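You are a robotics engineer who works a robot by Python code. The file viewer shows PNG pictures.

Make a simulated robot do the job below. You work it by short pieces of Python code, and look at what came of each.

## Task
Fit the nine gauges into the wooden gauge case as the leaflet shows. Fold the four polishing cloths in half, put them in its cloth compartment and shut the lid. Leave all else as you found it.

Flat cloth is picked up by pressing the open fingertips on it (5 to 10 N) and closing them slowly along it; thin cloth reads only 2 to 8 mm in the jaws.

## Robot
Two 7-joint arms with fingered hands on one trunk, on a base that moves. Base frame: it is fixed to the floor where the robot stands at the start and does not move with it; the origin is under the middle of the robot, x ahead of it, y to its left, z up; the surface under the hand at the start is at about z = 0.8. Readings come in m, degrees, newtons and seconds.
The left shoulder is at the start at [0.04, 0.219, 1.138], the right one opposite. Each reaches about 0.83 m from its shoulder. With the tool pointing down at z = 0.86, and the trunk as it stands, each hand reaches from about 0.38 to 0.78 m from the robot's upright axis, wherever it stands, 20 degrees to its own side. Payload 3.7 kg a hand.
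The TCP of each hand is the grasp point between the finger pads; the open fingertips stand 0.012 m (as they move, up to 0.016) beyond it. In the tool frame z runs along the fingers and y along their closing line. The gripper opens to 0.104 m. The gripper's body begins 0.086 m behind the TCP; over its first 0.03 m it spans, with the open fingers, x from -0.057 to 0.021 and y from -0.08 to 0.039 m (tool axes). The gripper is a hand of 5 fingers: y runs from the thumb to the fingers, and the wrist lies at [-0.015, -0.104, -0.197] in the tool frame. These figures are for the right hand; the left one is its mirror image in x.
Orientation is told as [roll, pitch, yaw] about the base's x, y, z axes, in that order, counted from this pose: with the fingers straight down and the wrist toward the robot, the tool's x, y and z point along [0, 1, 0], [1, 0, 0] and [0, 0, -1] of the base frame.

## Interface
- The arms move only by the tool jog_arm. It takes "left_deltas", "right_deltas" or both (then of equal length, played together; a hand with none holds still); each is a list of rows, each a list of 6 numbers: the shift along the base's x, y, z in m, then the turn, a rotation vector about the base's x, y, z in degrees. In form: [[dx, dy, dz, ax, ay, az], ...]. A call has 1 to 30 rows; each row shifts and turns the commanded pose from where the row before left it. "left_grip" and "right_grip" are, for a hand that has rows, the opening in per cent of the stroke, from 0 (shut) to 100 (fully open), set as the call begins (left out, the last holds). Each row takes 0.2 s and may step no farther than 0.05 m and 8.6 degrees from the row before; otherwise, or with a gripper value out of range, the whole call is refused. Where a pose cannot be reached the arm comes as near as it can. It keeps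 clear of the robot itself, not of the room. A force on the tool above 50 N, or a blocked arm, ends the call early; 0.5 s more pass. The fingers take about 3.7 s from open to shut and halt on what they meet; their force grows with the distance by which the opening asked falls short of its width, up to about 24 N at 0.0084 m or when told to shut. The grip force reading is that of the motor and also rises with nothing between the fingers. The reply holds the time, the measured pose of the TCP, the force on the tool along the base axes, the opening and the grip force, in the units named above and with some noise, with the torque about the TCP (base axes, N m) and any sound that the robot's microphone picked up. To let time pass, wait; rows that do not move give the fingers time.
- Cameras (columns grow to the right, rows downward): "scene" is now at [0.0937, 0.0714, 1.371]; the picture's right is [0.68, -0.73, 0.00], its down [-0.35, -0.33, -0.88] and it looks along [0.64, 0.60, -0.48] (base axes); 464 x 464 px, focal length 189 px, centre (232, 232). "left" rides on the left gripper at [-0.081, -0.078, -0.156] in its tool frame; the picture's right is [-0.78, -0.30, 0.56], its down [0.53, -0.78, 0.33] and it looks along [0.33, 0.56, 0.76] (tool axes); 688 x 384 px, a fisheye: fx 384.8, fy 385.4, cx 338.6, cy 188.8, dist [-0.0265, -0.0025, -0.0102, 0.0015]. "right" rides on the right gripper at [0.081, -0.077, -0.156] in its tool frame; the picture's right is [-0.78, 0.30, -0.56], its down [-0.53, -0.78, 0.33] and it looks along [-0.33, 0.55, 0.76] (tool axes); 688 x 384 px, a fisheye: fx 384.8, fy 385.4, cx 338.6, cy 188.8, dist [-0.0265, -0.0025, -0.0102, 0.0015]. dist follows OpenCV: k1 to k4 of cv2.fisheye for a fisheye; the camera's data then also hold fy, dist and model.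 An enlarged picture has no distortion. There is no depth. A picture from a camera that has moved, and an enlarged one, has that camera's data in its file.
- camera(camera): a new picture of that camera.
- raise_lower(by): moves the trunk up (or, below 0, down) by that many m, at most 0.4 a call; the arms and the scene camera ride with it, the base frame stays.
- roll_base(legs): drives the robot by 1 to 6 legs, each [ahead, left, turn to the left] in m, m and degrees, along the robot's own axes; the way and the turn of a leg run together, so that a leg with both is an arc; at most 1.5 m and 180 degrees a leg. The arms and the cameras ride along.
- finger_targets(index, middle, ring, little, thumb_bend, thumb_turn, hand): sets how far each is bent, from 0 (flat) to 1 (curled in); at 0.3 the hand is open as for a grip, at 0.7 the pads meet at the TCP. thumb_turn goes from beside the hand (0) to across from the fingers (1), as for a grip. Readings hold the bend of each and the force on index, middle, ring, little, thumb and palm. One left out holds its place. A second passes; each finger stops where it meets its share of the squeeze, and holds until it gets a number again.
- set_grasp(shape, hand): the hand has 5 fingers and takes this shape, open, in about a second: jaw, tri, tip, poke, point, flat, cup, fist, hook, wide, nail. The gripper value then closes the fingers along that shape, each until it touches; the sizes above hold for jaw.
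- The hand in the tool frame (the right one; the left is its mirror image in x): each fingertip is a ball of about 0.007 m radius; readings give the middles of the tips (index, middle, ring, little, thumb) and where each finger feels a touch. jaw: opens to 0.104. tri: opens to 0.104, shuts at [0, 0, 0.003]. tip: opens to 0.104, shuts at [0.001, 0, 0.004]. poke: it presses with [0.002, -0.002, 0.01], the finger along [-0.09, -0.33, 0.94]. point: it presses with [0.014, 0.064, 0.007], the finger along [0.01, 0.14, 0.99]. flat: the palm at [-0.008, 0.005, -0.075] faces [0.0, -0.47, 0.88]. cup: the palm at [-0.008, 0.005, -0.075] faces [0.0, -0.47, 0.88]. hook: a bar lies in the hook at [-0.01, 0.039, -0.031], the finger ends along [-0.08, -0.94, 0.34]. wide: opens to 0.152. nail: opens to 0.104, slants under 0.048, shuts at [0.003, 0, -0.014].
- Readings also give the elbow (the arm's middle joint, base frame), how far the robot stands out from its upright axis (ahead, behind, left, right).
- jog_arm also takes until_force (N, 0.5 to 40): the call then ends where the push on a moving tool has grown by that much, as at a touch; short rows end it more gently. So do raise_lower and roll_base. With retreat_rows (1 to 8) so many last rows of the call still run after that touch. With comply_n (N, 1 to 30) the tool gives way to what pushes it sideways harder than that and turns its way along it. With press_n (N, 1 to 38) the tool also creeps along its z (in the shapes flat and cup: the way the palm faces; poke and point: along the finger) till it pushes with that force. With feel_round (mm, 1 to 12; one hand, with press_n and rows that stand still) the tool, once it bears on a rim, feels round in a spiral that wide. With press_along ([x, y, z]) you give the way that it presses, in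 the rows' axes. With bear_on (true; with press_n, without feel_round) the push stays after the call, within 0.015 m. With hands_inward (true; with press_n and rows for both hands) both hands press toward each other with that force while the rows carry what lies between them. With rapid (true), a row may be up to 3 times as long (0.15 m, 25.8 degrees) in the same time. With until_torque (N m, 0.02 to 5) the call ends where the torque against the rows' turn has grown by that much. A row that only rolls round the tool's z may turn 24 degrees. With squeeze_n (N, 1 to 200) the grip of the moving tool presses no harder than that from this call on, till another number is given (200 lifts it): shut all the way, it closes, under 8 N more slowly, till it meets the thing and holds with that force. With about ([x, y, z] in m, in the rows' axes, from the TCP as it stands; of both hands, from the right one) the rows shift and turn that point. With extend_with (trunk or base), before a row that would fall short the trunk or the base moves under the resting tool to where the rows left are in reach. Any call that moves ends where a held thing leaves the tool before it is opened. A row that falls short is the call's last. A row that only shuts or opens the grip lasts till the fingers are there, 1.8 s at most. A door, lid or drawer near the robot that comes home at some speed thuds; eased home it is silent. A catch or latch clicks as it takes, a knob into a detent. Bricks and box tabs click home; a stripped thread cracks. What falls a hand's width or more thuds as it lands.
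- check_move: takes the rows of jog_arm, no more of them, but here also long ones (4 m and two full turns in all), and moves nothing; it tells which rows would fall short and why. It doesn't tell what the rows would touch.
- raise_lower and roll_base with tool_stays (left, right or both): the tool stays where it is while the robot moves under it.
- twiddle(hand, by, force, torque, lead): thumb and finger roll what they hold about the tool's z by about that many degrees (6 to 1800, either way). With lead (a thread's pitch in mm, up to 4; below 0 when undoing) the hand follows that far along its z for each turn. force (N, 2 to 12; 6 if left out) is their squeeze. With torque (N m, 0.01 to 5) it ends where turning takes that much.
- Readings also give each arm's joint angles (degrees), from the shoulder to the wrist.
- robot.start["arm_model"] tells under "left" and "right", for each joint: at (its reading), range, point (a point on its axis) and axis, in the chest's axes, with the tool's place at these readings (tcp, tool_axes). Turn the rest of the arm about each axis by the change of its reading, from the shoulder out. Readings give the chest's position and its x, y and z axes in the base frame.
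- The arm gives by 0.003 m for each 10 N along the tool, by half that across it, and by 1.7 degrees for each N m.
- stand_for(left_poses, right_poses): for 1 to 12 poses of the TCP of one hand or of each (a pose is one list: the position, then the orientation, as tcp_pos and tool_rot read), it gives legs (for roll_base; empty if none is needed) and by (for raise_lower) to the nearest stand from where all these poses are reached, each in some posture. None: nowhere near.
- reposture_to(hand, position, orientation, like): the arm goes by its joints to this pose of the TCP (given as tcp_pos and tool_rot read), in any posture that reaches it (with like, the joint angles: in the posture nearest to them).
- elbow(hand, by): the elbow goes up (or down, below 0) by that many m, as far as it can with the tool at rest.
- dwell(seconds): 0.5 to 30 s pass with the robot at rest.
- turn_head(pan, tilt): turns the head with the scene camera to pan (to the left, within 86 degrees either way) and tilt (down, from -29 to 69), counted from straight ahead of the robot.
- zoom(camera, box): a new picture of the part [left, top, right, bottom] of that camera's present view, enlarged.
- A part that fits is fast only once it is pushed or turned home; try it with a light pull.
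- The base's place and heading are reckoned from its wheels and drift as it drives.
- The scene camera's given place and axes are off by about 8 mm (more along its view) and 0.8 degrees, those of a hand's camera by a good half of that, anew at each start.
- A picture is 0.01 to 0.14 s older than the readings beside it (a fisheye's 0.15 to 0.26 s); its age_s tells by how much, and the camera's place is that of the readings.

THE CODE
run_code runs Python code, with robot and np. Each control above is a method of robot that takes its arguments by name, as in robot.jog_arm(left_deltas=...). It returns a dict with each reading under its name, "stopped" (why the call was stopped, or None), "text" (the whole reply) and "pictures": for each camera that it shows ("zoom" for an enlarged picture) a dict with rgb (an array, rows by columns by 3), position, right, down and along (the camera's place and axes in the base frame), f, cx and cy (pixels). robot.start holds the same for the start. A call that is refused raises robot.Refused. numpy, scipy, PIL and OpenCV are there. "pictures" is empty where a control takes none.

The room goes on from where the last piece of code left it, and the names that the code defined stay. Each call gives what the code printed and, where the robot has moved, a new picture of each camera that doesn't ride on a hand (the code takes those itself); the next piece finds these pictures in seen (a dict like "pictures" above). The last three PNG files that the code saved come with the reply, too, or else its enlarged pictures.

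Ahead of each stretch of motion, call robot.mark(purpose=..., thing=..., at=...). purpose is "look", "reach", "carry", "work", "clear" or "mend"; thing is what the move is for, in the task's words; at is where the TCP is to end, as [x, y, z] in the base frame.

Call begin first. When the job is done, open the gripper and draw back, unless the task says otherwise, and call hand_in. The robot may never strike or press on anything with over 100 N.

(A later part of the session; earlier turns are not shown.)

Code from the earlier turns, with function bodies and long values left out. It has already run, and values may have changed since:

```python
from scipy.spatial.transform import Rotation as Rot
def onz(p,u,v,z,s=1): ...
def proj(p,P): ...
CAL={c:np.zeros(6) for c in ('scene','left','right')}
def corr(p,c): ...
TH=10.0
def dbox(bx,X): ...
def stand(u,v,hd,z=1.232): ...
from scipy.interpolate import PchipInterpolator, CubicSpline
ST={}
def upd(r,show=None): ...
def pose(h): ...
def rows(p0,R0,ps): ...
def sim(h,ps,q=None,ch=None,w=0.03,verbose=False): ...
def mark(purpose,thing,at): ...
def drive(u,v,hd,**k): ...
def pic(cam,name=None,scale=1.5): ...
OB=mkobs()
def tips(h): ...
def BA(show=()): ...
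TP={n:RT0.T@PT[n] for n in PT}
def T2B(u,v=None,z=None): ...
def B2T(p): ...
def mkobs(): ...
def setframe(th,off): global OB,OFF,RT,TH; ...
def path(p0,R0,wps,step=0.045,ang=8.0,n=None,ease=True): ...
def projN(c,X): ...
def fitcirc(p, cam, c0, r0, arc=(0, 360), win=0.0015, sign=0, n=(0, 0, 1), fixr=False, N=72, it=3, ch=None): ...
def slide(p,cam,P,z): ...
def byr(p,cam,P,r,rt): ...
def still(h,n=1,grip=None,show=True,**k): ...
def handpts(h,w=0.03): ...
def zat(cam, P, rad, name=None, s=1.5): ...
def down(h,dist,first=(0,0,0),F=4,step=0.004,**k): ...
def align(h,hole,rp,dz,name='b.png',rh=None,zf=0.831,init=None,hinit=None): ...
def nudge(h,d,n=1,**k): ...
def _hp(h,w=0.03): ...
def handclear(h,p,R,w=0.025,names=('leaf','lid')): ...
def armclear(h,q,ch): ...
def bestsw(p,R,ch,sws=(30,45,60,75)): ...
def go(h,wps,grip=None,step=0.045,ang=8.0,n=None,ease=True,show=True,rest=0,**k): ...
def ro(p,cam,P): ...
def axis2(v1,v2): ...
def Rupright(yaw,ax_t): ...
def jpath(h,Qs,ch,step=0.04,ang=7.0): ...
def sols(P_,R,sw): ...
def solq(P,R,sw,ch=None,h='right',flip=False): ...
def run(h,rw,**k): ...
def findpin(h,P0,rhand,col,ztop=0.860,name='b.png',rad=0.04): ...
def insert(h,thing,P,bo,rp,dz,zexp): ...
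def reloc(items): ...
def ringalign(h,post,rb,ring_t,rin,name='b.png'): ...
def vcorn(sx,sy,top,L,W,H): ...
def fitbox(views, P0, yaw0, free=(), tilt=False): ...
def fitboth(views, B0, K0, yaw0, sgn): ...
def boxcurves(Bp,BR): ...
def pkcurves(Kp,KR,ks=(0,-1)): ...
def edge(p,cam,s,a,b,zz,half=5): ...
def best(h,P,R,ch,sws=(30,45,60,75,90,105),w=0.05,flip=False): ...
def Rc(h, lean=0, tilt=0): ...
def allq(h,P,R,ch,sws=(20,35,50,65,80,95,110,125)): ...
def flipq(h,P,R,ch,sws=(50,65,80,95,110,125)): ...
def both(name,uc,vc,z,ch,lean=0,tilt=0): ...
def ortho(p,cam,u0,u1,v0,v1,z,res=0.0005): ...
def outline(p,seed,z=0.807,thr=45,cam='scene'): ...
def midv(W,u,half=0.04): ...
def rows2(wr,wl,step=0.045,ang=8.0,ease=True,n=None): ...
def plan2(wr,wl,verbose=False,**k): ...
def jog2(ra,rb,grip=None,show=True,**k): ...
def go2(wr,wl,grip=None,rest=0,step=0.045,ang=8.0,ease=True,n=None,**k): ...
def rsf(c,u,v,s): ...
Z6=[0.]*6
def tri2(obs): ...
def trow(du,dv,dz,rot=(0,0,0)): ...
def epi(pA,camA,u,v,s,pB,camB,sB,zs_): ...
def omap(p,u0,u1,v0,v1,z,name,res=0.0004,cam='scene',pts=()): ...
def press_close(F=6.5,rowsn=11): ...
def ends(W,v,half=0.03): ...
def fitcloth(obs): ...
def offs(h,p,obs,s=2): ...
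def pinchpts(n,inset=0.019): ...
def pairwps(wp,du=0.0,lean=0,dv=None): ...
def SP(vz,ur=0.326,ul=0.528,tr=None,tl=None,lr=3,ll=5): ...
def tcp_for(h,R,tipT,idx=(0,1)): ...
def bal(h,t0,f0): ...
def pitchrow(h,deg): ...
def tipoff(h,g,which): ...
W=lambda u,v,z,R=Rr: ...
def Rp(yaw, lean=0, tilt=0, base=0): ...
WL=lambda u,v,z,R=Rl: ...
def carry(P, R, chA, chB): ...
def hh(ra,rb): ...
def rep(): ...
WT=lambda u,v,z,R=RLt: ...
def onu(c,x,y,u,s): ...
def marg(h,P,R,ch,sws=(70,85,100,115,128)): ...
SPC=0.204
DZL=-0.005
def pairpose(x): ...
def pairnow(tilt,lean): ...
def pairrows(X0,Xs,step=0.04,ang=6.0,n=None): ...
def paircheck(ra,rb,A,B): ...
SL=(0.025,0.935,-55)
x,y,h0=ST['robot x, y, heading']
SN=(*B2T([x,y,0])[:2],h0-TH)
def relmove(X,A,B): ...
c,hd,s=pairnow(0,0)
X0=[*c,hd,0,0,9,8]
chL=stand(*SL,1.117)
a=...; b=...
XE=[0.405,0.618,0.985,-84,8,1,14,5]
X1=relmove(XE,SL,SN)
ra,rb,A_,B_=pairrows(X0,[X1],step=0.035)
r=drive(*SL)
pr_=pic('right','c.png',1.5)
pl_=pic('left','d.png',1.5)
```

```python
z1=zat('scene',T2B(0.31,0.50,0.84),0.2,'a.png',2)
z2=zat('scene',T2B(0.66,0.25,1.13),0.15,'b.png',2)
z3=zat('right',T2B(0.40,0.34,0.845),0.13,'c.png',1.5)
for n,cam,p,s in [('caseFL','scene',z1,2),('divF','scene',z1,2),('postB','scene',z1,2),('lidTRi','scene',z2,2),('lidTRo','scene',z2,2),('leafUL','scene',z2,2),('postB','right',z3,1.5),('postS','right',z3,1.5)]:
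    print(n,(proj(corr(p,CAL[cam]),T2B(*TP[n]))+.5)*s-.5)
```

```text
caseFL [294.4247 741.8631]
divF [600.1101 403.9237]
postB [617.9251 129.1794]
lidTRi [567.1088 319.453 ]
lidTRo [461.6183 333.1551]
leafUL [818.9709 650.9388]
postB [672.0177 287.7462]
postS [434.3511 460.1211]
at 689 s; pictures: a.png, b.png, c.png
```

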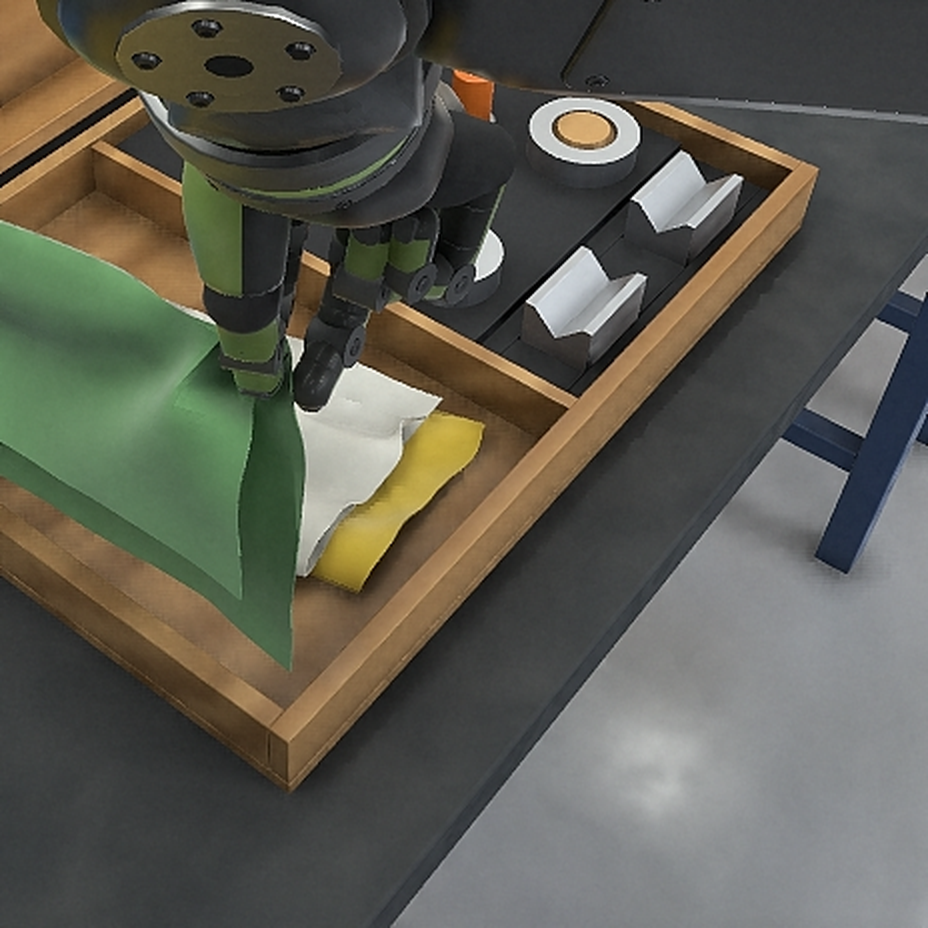

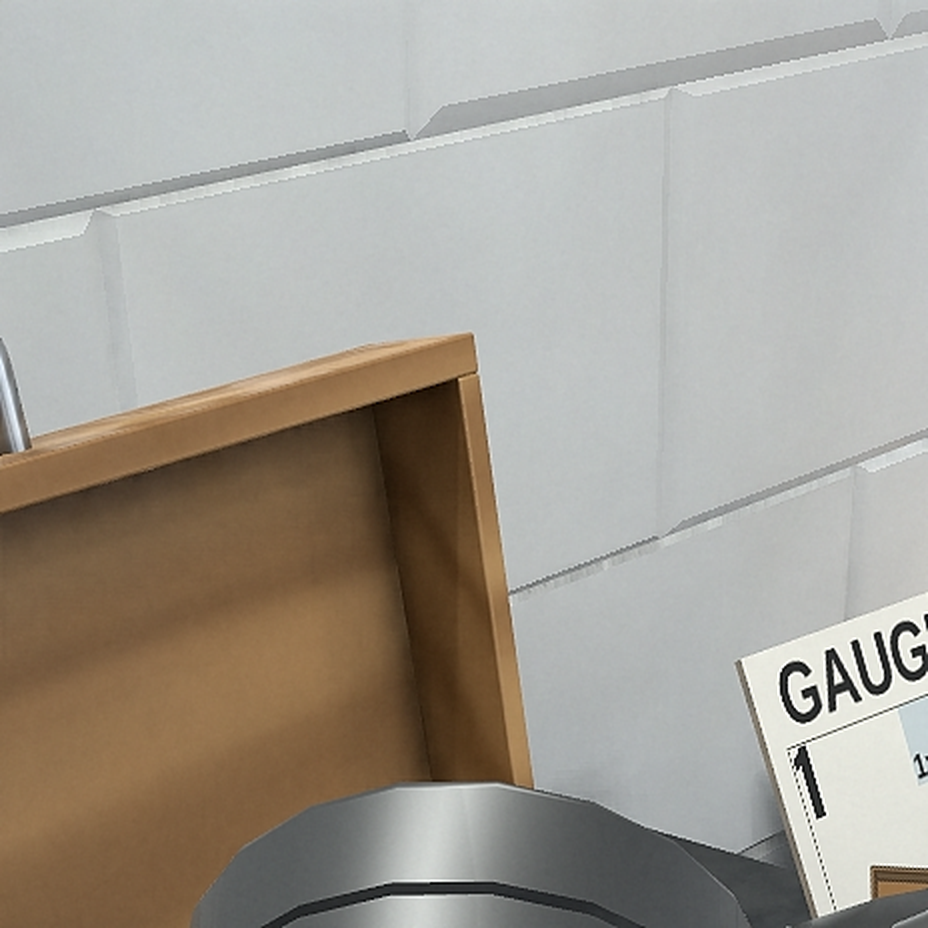

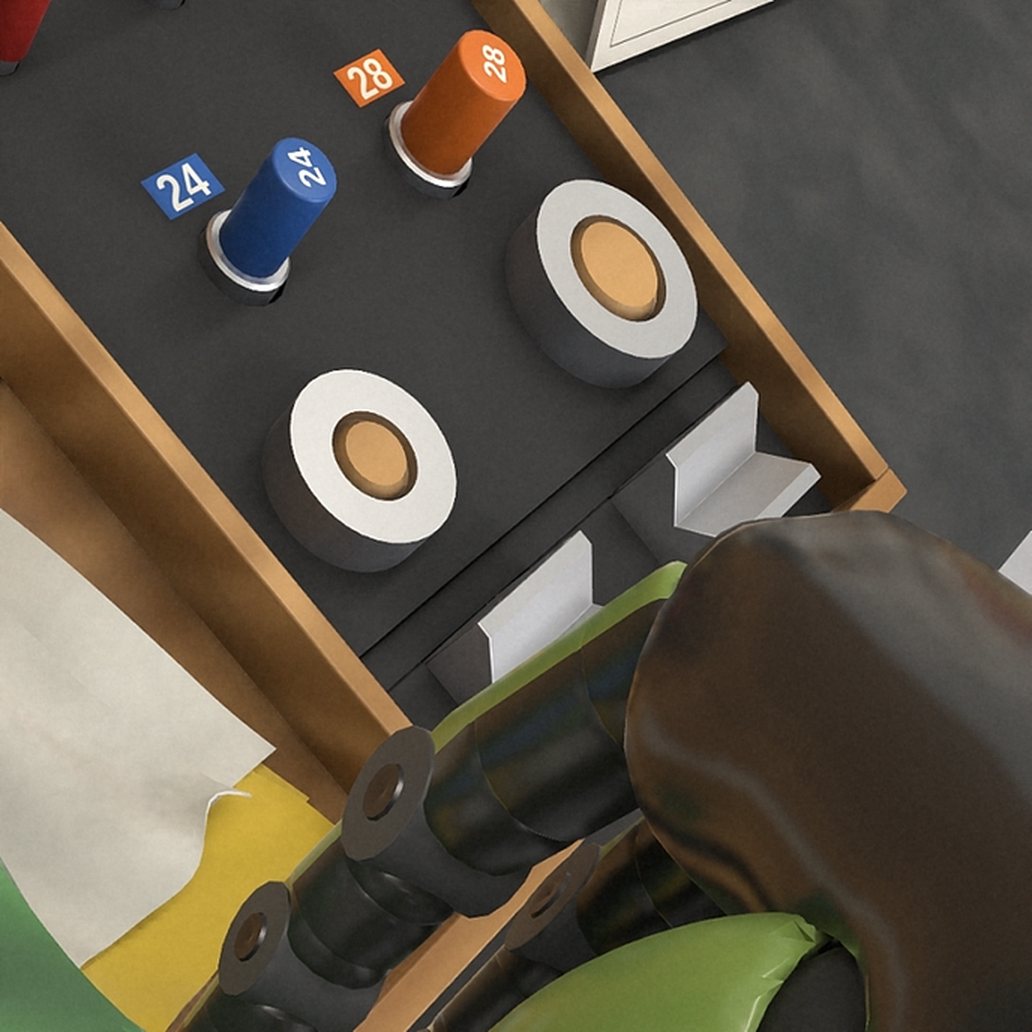

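```python
reloc([('caseFL','scene',z1,289,741,2),('divF','scene',z1,573,405,2),('postB','scene',z1,585,129,2),('lidTRi','scene',z2,473,334,2),('lidTRo','scene',z2,372,345,2),('leafUL','scene',z2,740,660,2),('postB','right',z3,618,267,1.5),('postS','right',z3,373,455,1.5)])
print(pairnow(0,0),B2T(pose('right')[0]),B2T(pose('left')[0]))
pg=zat('scene',T2B(0.42,0.62,0.92),0.17,'a.png',2)
```

```text
frame [10.6981  0.0366  0.025 ] was 8.494291657511194 [0.0118 0.0237] res mm [6.4 0.8 1.4 2.5 1.3 1.7 1.4 2.7]
base [0.0379 0.9372] -56.09809387487998
(array([0.4127, 0.6133, 0.9848]), np.float64(-84.88792039875226), np.float64(0.20370650455986922)) [0.3112 0.6042 0.985 ] [0.5141 0.6224 0.9797]
at 689 s; pictures: a.png
```

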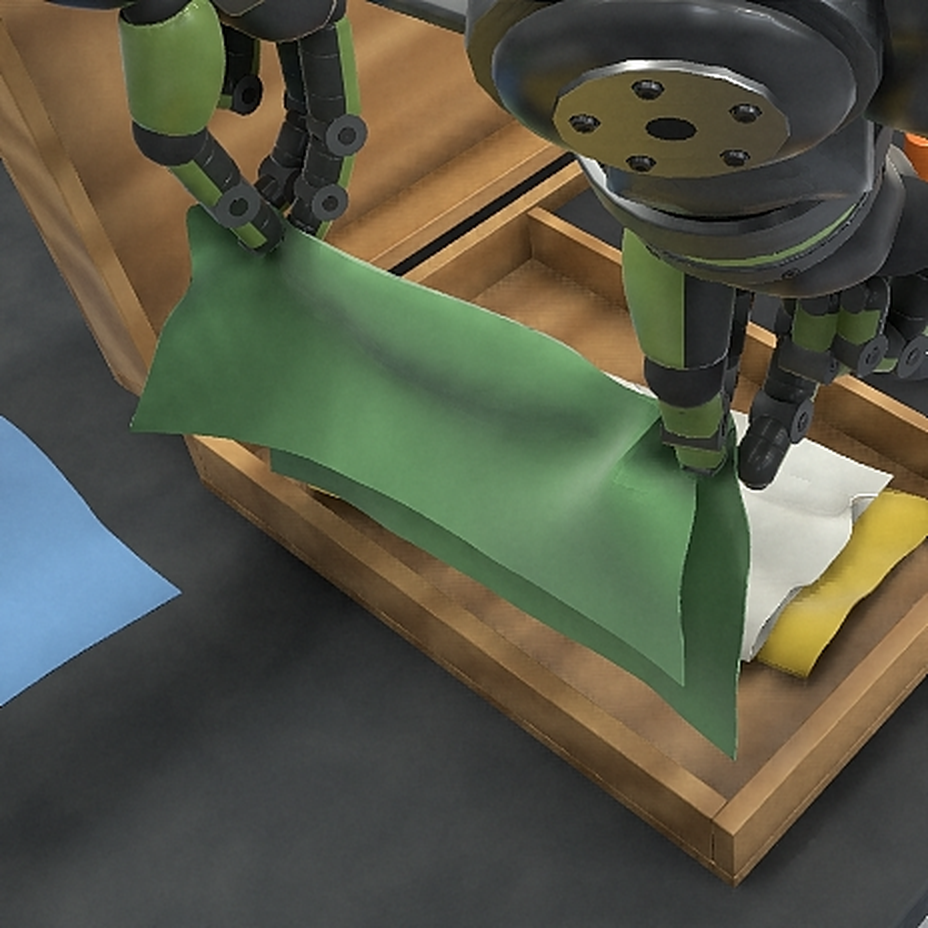

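```python
print('top near',tri2([(pg,'scene',685,686,2),(pr_,'right',384,481,1.5)]))
print('top far',tri2([(pg,'scene',132,431,2),(pl_,'left',630,572,1.5)]))
c=corr(pg,CAL['scene'])
for n,x,y,h in [('low near',736,760,'right'),('low far',272,472,'left'),('low mid',500,590,'right')]:
    print(n,[(B2T(onz(c,x,y,z,2)).round(3),round(float(np.linalg.norm(onz(c,x,y,z,2)-pose(h)[0])),3)) for z in (0.86,0.87,0.88,0.89)])
```

```text
top near (array([0.2944, 0.6469, 0.9264]), np.float64(2.2))
top far (array([0.5198, 0.6902, 0.9304]), np.float64(3.6))
low near [(array([0.291, 0.625, 0.86 ]), 0.128), (array([0.287, 0.63 , 0.87 ]), 0.12), (array([0.283, 0.635, 0.88 ]), 0.113), (array([0.279, 0.64 , 0.89 ]), 0.106)]
low far [(array([0.528, 0.639, 0.86 ]), 0.122), (array([0.519, 0.644, 0.87 ]), 0.112), (array([0.51 , 0.648, 0.88 ]), 0.103), (array([0.5  , 0.653, 0.89 ]), 0.096)]
low mid [(array([0.41 , 0.624, 0.86 ]), 0.161), (array([0.403, 0.629, 0.87 ]), 0.149), (array([0.397, 0.633, 0.88 ]), 0.139), (array([0.39 , 0.638, 0.89 ]), 0.128)]
at 689 s; pictures: none, as the robot has not moved
```

```python
c,hd,s=pairnow(0,0);X0=[*c,hd,8,1,14,5]
Xs=[[0.436,0.594,0.962,-90,8,3,14,5],[0.440,0.582,0.935,-90,9,4,14,5],[0.440,0.562,0.905,-90,12,4,14,5]]
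Xe=[[0.440,0.535,0.876,-90,17,4,14,5],[0.440,0.505,0.847,-90,24,4,14,5]]
ra,rb,A_,B_=pairrows(X0,Xs+Xe,step=0.02);paircheck(ra,rb,A_,B_)
ra,rb,A_,B_=pairrows(X0,Xs,step=0.018)
mark('carry','green polishing cloth',pairpose(Xe[-1])[0][0])
r=jog2(ra,rb);print(pairnow(0,0))
pg=zat('scene',T2B(0.44,0.58,0.86),0.17,'a.png',2);pr_=pic('right','c.png',1.5);pl_=pic('left','d.png',1.5)
```

```text
sim worst (np.float64(0.212), 'lid/hand', 10) err 0.0002 end q [ 81.  16. -87.  82.  67. -80.  91.] sw 96 rows 11
sim worst (np.float64(0.01), 'lid/hand', 10) err 0.0002 end q [ 76.  11. -54.  33.  58. -83. -24.] sw 125 rows 11
hands 0.011
every row is in reach
right T [0.3379 0.5617 0.9056] rot [6.9, 10.3, -64.9] F [-0.6, 0.0, 0.5] w 0.0026 gf 20.4 ff [0.0, 0.1, 0.0, 0.0, 0.0, 0.0] q [91.1, 11.6, -91.3, 96.7, 63.4, -90.1, 107.8] sw 89
left T [0.542  0.5621 0.8999] rot [3.0, 12.0, -84.2] F [-0.3, -0.5, 0.7] w 0.0063 gf 21.5 ff [0.0, 0.0, 0.0, 0.0, 0.0, 0.0] q [66.1, 31.8, -46.5, 75.4, 62.1, -86.7, -10.1] sw 126
>> None ["left joints allow a turn about the tool's z of: [50.0, -140.0]", "right joints allow a turn about the tool's z of: [100.0, -180.0]"]
(array([0.4399, 0.5619, 0.9052]), np.float64(-89.8835968000674), np.float64(0.20412650489341166))
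at 692 s; pictures: scene, a.png, c.png, d.png
```

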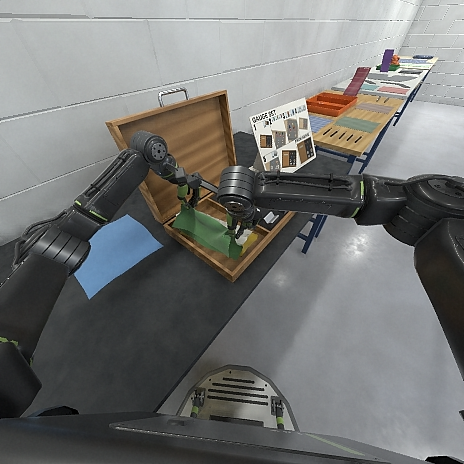

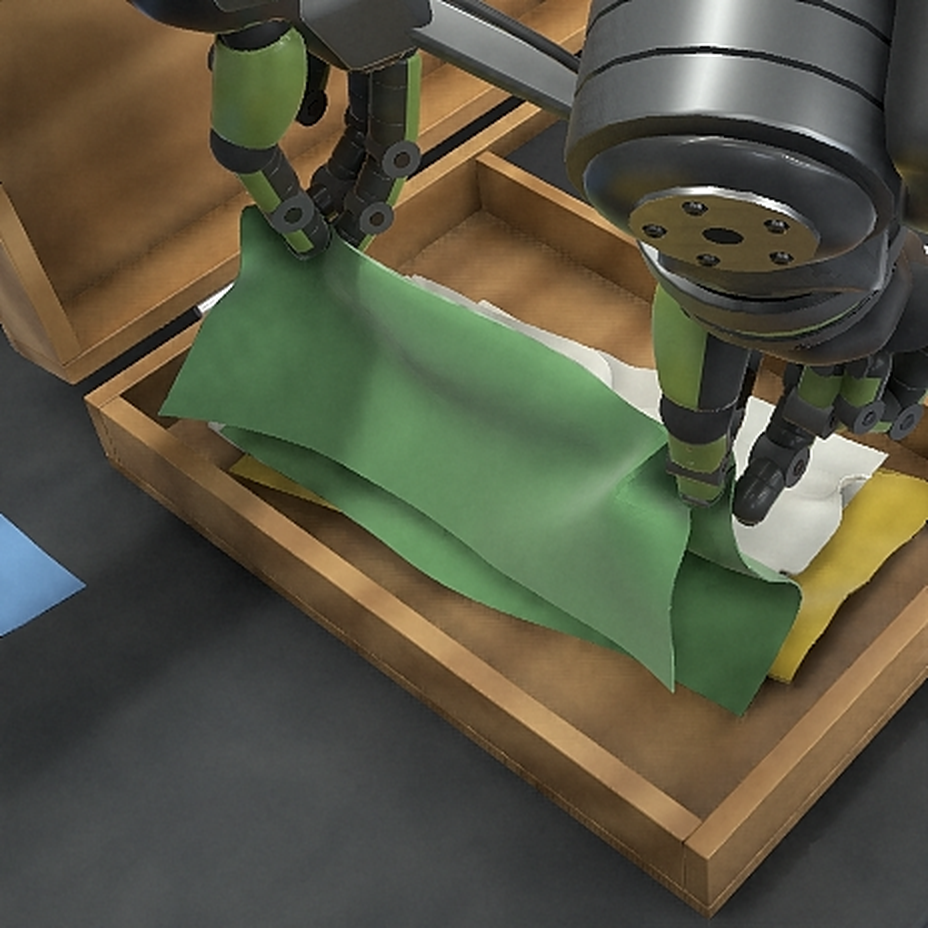

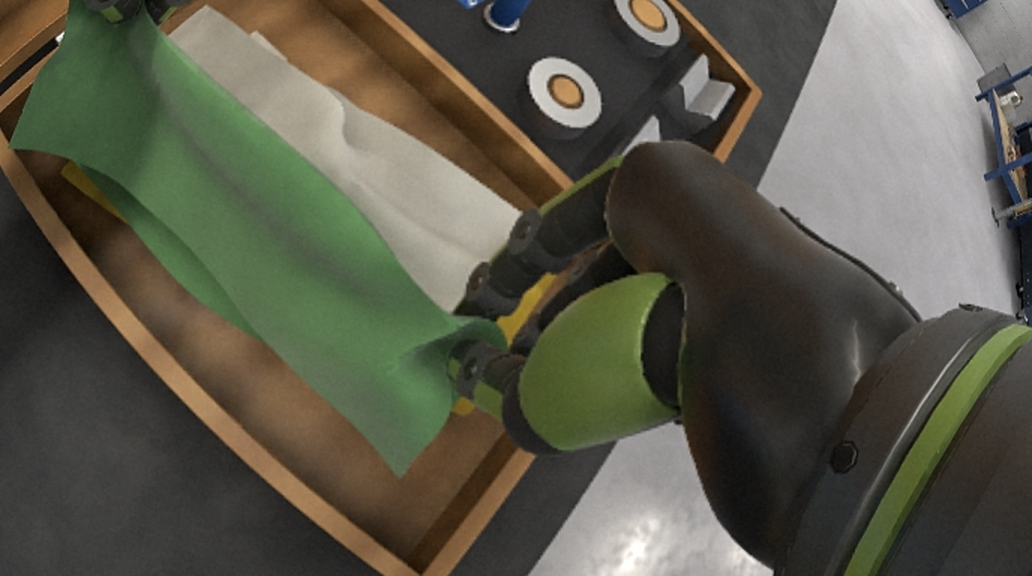

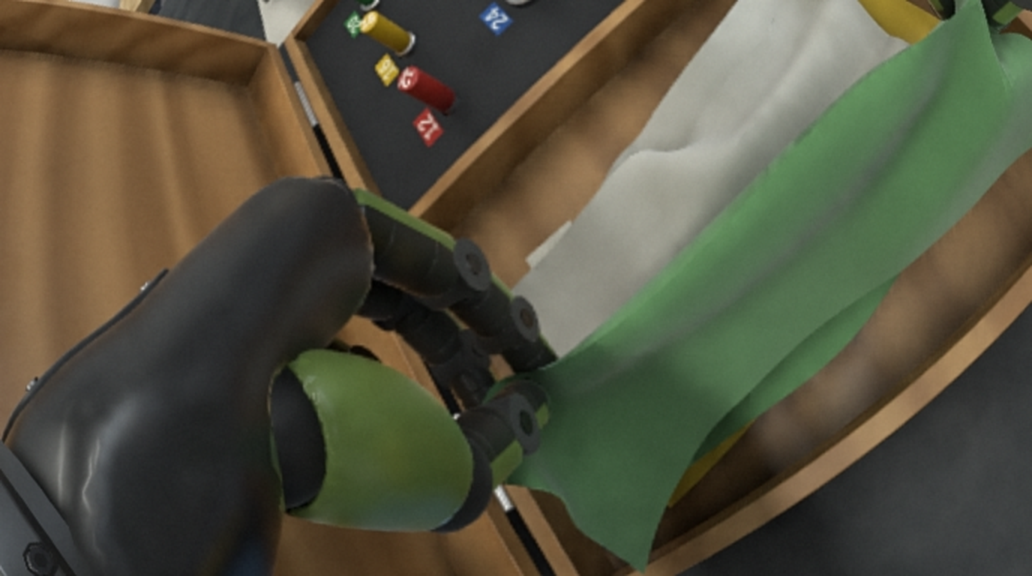

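```python
c=corr(pg,CAL['scene'])
for n,x,y,z in [('low near',740,715,0.814),('low',620,648,0.814),('low mid',500,608,0.814),('low',345,515,0.816),('low far',222,427,0.826),('knee',802,590,0.83)]: print(n,B2T(onz(c,x,y,z,2)))
print('top near',tri2([(pg,'scene',675,693,2),(pr_,'right',402,478,1.5)]))
print('top far',tri2([(pg,'scene',158,415,2),(pl_,'left',643,570,1.5)]))
```

```text
low near [0.3172 0.5781 0.814 ]
low [0.3692 0.5829 0.814 ]
low mid [0.416  0.5972 0.814 ]
low [0.4933 0.6033 0.816 ]
low far [0.5585 0.6075 0.826 ]
knee [0.3267 0.5303 0.83  ]
top near (array([0.3239, 0.6045, 0.8512]), np.float64(0.3))
top far (array([0.5515, 0.6344, 0.8593]), np.float64(0.6))
at 692 s; pictures: none, as the robot has not moved
```

```python
c,hd,s=pairnow(0,0);X0=[*c,hd,12,4,14,5]
Xe=[[0.440,0.535,0.892,-87,15,4,13,6],[0.440,0.511,0.868,-85,18,4,12,7],[0.440,0.492,0.848,-84.5,21,4,12,7]]
ra,rb,A_,B_=pairrows(X0,Xe,step=0.016);paircheck(ra,rb,A_,B_)
r=jog2(ra,rb);print(pairnow(0,0))
pg=zat('scene',T2B(0.44,0.55,0.84),0.17,'a.png',2);pr_=pic('right','c.png',1.5);pl_=pic('left','d.png',1.5)
```

```text
sim worst (np.float64(0.212), 'lid/hand', 7) err 0.0002 end q [ 84.  16. -91.  79.  69. -77.  85.] sw 92 rows 8
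sim worst (np.float64(0.007), 'lid/hand', 7) err 0.0002 end q [ 74.  13. -53.  38.  58. -82. -19.] sw 126 rows 8
hands 0.011
every row is in reach
right T [0.3373 0.4817 0.8474] rot [8.2, 19.9, -61.4] F [-0.3, 0.1, 0.6] w 0.0026 gf 20.0 ff [0.1, 0.1, 0.0, 0.1, 0.0, 0.0] q [84.5, 16.1, -91.2, 78.8, 69.1, -76.7, 85.4] sw 91
left T [0.5415 0.5009 0.843 ] rot [1.4, 21.4, -81.6] F [-0.1, -0.7, 0.5] w 0.0063 gf 21.8 ff [0.1, 0.0, 0.0, 0.1, 0.0, 0.1] q [73.9, 12.8, -52.3, 38.6, 57.3, -81.9, -19.0] sw 127
>> None ["left joints allow a turn about the tool's z of: [10.0, -80.0]", "right joints allow a turn about the tool's z of: [60.0, -120.0]"]
(array([0.4394, 0.4913, 0.8477]), np.float64(-84.6222450751944), np.float64(0.20512193934340608))
at 694 s; pictures: scene, a.png, c.png, d.png
```

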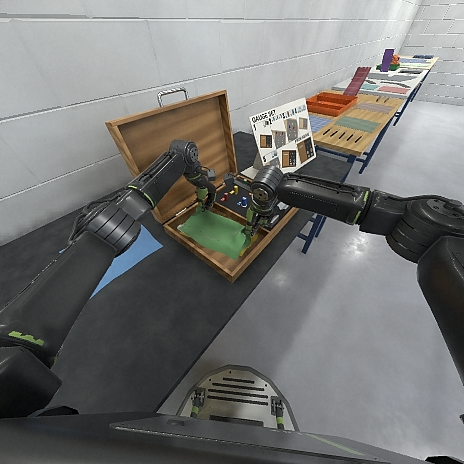

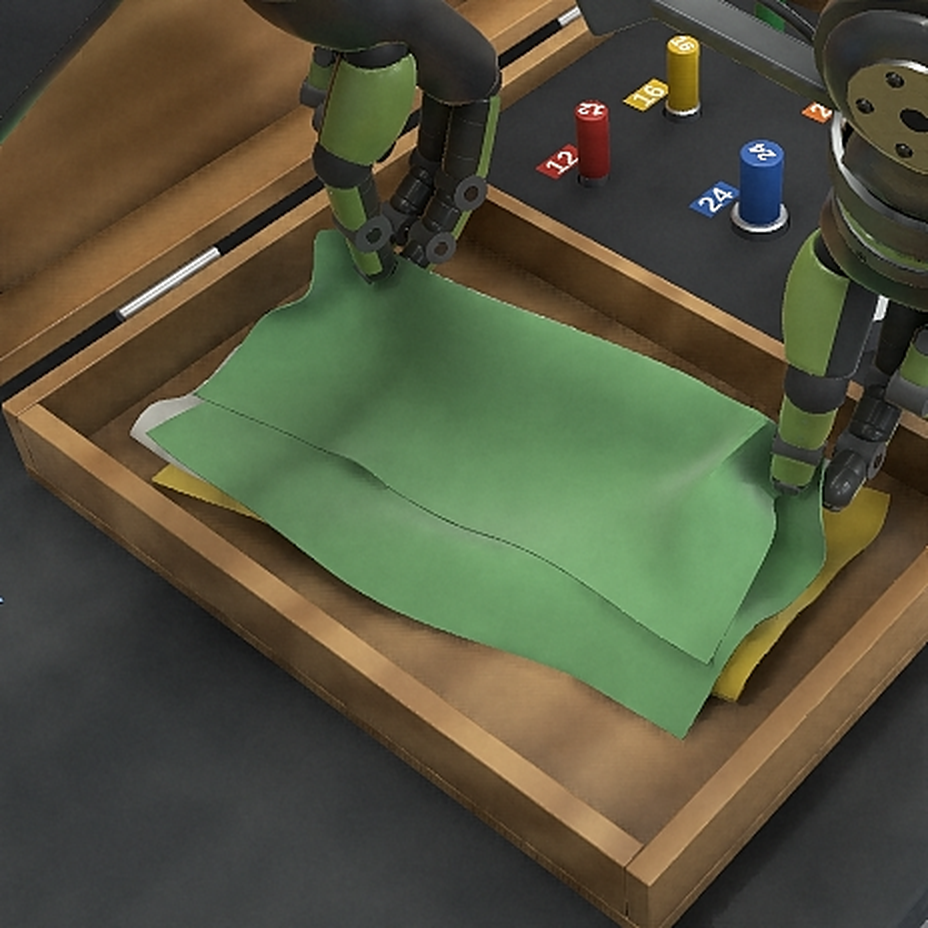

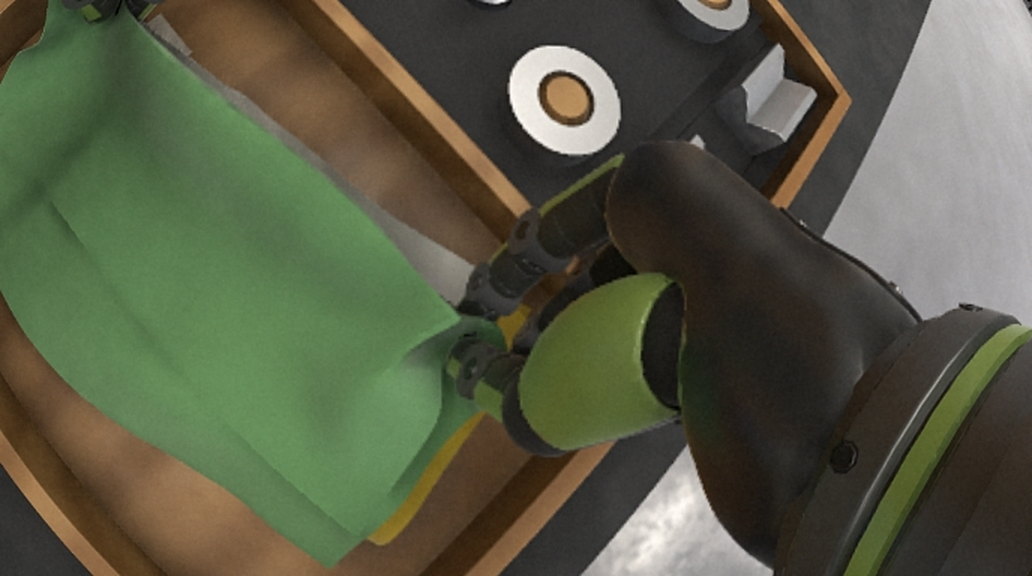

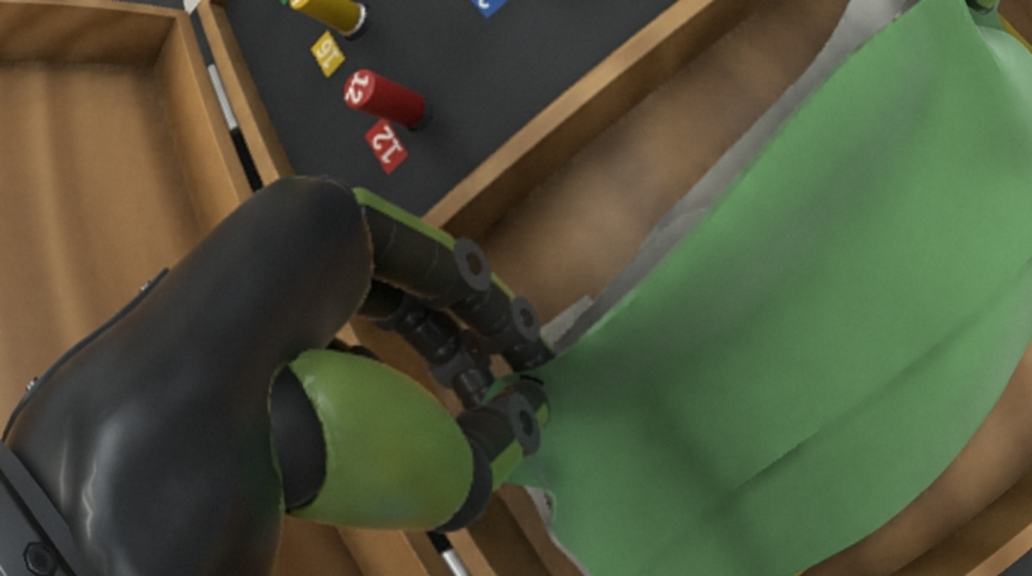

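```python
mark('clear','green polishing cloth',T2B(0.338,0.50,0.88))
rw=[trow(0,0.001,-0.002),trow(0,0.002,-0.001),trow(0,0.002,0),trow(0,0.001,0),Z6,trow(0,0.003,0.008),trow(0,0.006,0.014),trow(0,0.006,0.012)]
r=jog2(rw,rw,grip=26)
pg=zat('scene',T2B(0.44,0.54,0.83),0.17,'a.png',2);pr_=pic('right','c.png',1.5);pl_=pic('left','d.png',1.5)
```

```text
right T [0.3373 0.5026 0.8787] rot [8.1, 19.9, -61.4] F [-0.8, 0.0, 0.5] w 0.0267 gf 0.1 ff [0.0, 0.0, 0.1, 0.1, 0.0, 0.0] q [86.9, 15.9, -89.2, 83.2, 70.3, -81.1, 88.7] sw 92
left T [0.5409 0.5224 0.8744] rot [1.1, 21.6, -81.7] F [-0.2, -0.7, 0.8] w 0.0261 gf 0.1 ff [0.1, 0.0, 0.0, 0.1, 0.0, 0.0] q [73.3, 18.1, -50.8, 50.1, 58.1, -88.3, -14.6] sw 127
>> None ["left joints allow a turn about the tool's z of: [20.0, -100.0]", "right joints allow a turn about the tool's z of: [70.0, -130.0]"]
at 696 s; pictures: scene, a.png, c.png, d.png
```

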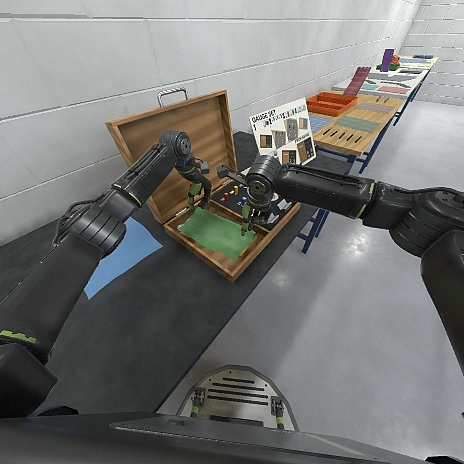

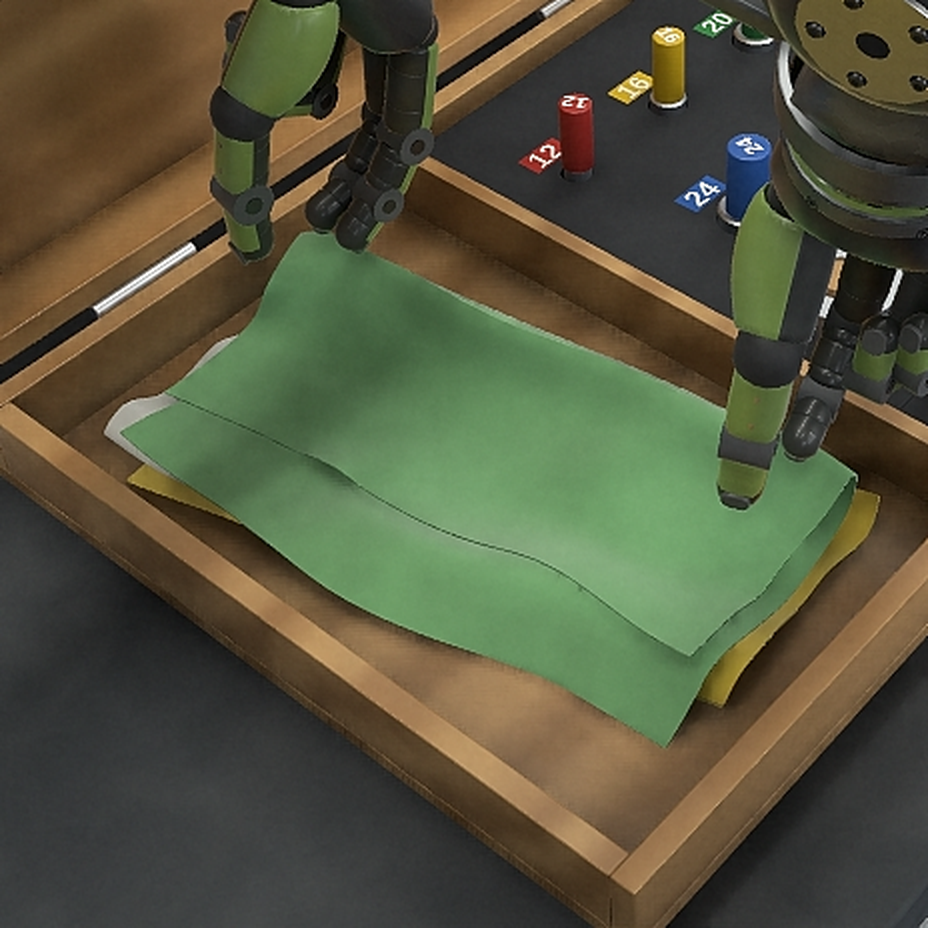

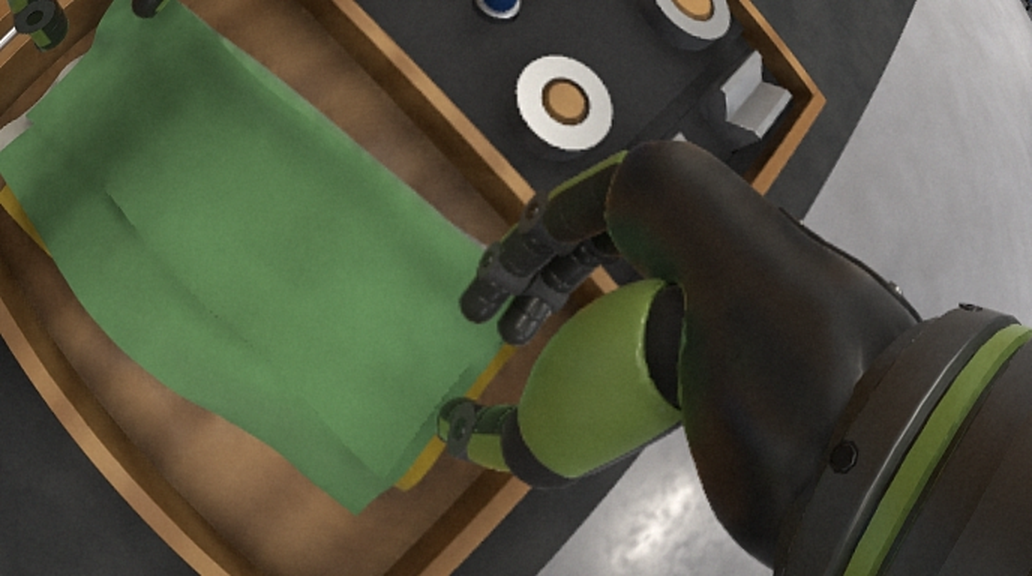

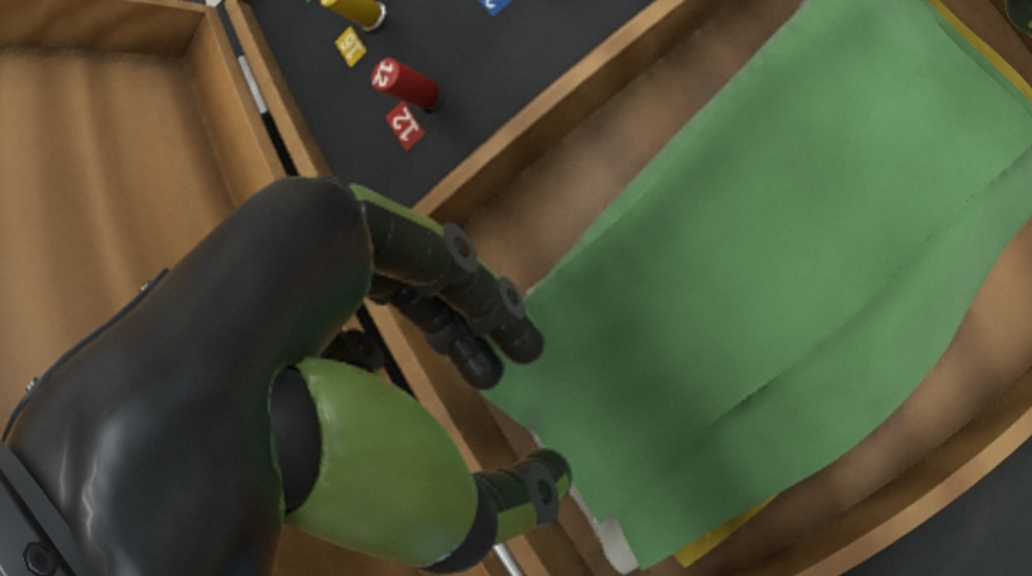

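```python
omap(pg,0.27,0.61,0.42,0.66,0.822,'a.png')
c=corr(pg,CAL['scene'])
for n,x,y,z in [('low near',668,747,0.814),('top near',692,656,0.822),('top',560,570,0.823),('low',560,687,0.814),('top',430,522,0.823),('low',390,620,0.814),('top',230,420,0.823),('low',240,522,0.818),('top far',165,392,0.826),('low far',121,432,0.826),('fold near',858,475,0.83),('fold far',300,233,0.835)]: print(n,B2T(onz(c,x,y,z,2)))
c=corr(pl_,CAL['left'])
for n,x,y,z in [('top far',615,515,0.82),('low far',641,571,0.82)]: print(n,B2T(onz(c,x,y,z,1.5)))
c=corr(pr_,CAL['right'])
for n,x,y,z in [('top near',380,478,0.82),('low near',359,515,0.812)]: print(n,B2T(onz(c,x,y,z,1.5)))
```

```text
low near [0.3161 0.5802 0.814 ]
top near [0.3293 0.5507 0.822 ]
top [0.3881 0.551  0.823 ]
low [0.3597 0.5844 0.814 ]
top [0.4393 0.5636 0.823 ]
low [0.4249 0.6002 0.814 ]
top [0.5343 0.5743 0.823 ]
low [0.4969 0.6044 0.818 ]
top far [0.5625 0.5815 0.826 ]
low far [0.5591 0.606  0.826 ]
fold near [0.3289 0.4537 0.83  ]
fold far [0.5816 0.4904 0.835 ]
top far [0.5545 0.5821 0.82  ]
low far [0.5582 0.6095 0.82  ]
top near [0.3234 0.5606 0.82  ]
low near [0.3167 0.5806 0.812 ]
at 696 s; pictures: a.png
```

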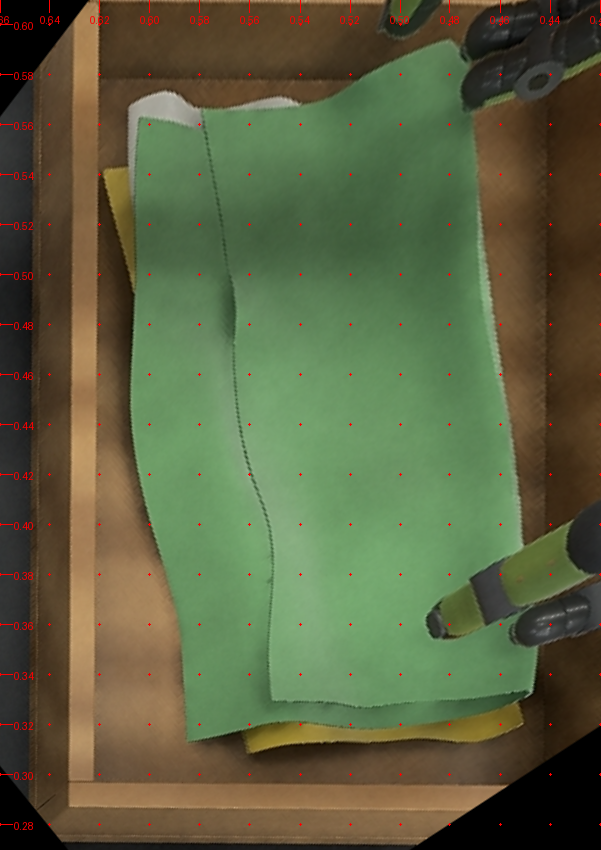

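```python
def thumbpose(h,u,v,z,R,g=36): return (T2B(u,v,z)-R@tipoff(h,g,'thumb'),R)
RRs=Rp(16,2,-18,-88);RLs=Rp(-4,4,-18,-88)
wr=[thumbpose('right',0.350,0.534,0.850,RRs),thumbpose('right',0.350,0.534,0.8275,RRs)]
wl=[thumbpose('left',0.530,0.559,0.846,RLs),thumbpose('left',0.530,0.559,0.8215,RLs)]
plan2(wr+[thumbpose('right',0.345,0.563,0.822,RRs)],wl+[thumbpose('left',0.53,0.587,0.816,RLs)],step=0.02,ang=7);ra,rb,A_,B_=rows2(wr,wl,step=0.02,ang=7);print(hh(A_,B_))
mark('work','green polishing cloth',thumbpose('right',0.345,0.563,0.822,RRs)[0])
r=go2(wr,wl,grip=36,step=0.02,ang=7,rest=1)
f0r=np.array(ST['right_wrist_force']);f0l=np.array(ST['left_wrist_force'])
print([B2T(t).round(4) for t in tips('right')[[0,4]]],[B2T(t).round(4) for t in tips('left')[[0,4]]])
pg=zat('scene',T2B(0.44,0.54,0.83),0.17,'a.png',2);pr_=pic('right','c.png',1.5);pl_=pic('left','d.png',1.5)
```

```text
sim worst (np.float64(0.14), 'table/arm', 9) err 0.0001 end q [  87.   -1. -110.   93.   36.  -97.  117.] sw 78 rows 10
sim worst (np.float64(0.016), 'lid/hand', 0) err 0.0002 end q [ 37.  43. -36.  96.  55. -47.  -6.] sw 123 rows 10
every row is in reach
left fingertips at the last pose, as now bent (base frame): [[0.447, 0.654, 0.829], [0.464, 0.658, 0.83], [0.467, 0.703, 0.88], [0.478, 0.708, 0.887], [0.449, 0.696, 0.818]]
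right fingertips at the last pose, as now bent (base frame): [[0.301, 0.609, 0.835], [0.286, 0.599, 0.837], [0.253, 0.632, 0.885], [0.241, 0.629, 0.892], [0.273, 0.64, 0.824]]
[np.float64(0.004), np.float64(-0.005), np.float64(-0.013), np.float64(-0.019), np.float64(-0.023), np.float64(-0.026), np.float64(-0.026), np.float64(-0.026)]
right T [0.358  0.512  0.8386] rot [-3.2, -17.4, -60.4] F [-1.1, 0.3, 0.6] w 0.036 gf 0.0 ff [0.1, 0.1, 0.0, 0.1, 0.0, 0.1] q [88.0, 1.5, -110.2, 91.0, 36.8, -92.4, 113.4] sw 76
left T [0.5291 0.5356 0.8326] rot [5.2, -17.8, -81.1] F [0.0, 0.6, 1.5] w 0.0356 gf 0.2 ff [0.0, 0.0, 0.0, 0.0, 0.0, 0.1] q [41.6, 39.2, -39.4, 91.1, 53.3, -47.9, -5.6] sw 125
>> None ["left joints allow a turn about the tool's z of: [120.0, -150.0]", "right joints allow a turn about the tool's z of: [80.0, -80.0]"]
[array([0.3737, 0.4908, 0.8421]), array([0.3504, 0.5341, 0.8279])] [array([0.5207, 0.5087, 0.8363]), array([0.5303, 0.5593, 0.8217])]
at 698 s; pictures: scene, a.png, c.png, d.png
```

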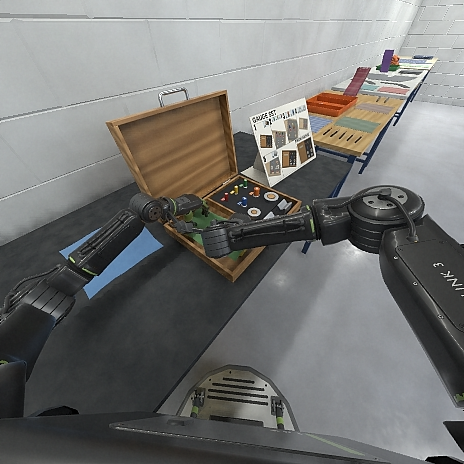

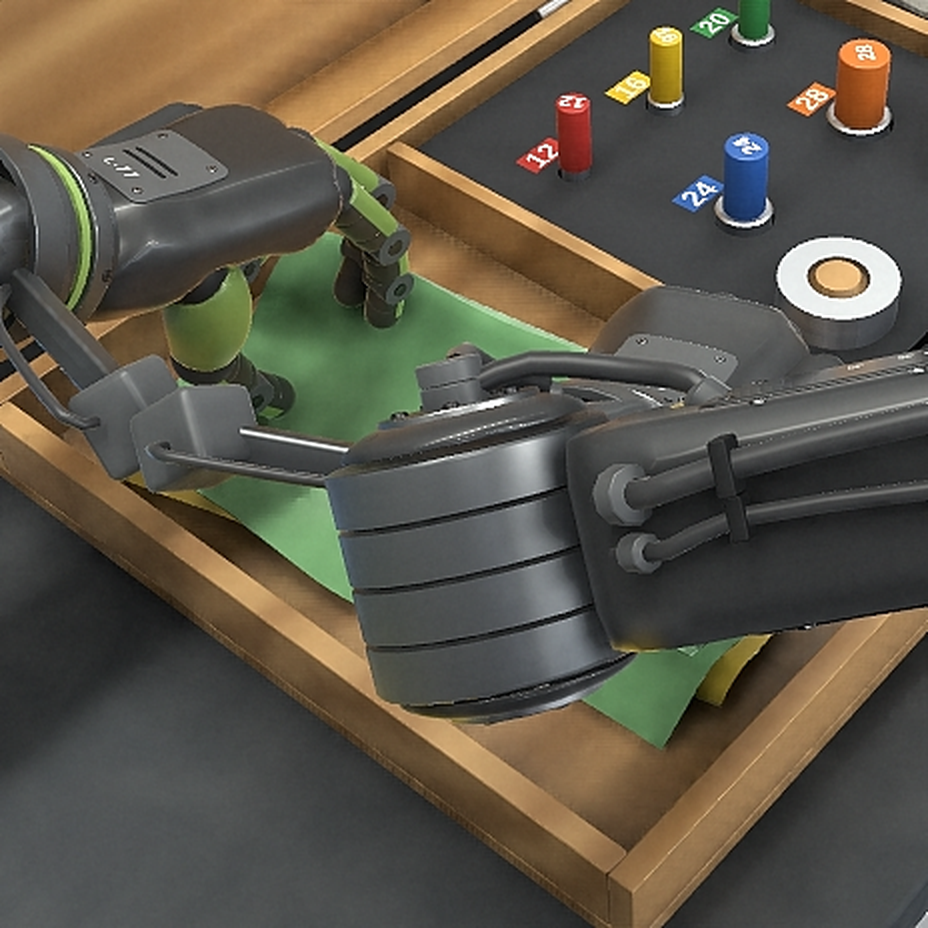

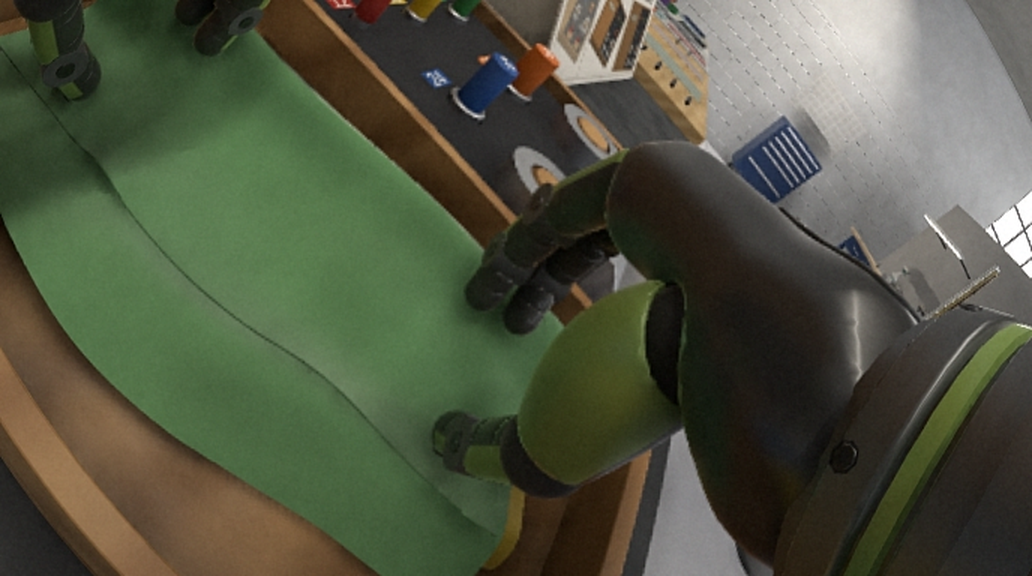

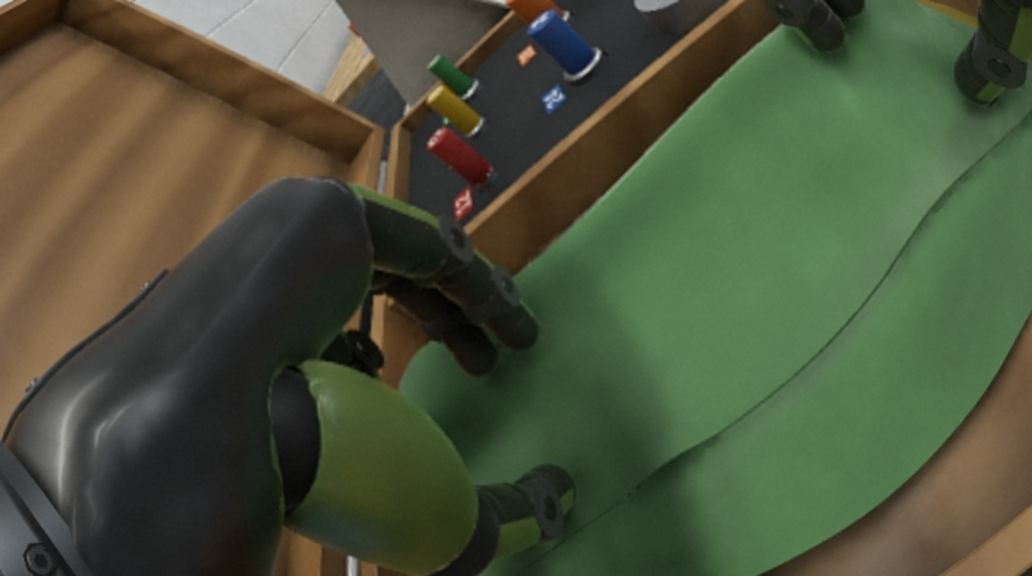

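```python
def camgap():
    pr,Rr=pose('right');pl,Rl=pose('left');a=pr+Rr@[0.086,-0.084,-0.166];b=pl+Rl@[-0.086,-0.084,-0.166];return B2T(a).round(3),B2T(b).round(3),np.linalg.norm(a-b).round(3)
print(camgap(),ST['right_torque'],ST['left_torque'])
z=zat('scene',T2B(0.425,0.65,0.96),0.06,'a.png',2)
```

```text
(array([0.406, 0.664, 0.967]), array([0.432, 0.667, 0.957]), np.float64(0.028)) [0.02, -0.11, 0.09] [0.12, -0.01, 0.04]
at 698 s; pictures: a.png
```

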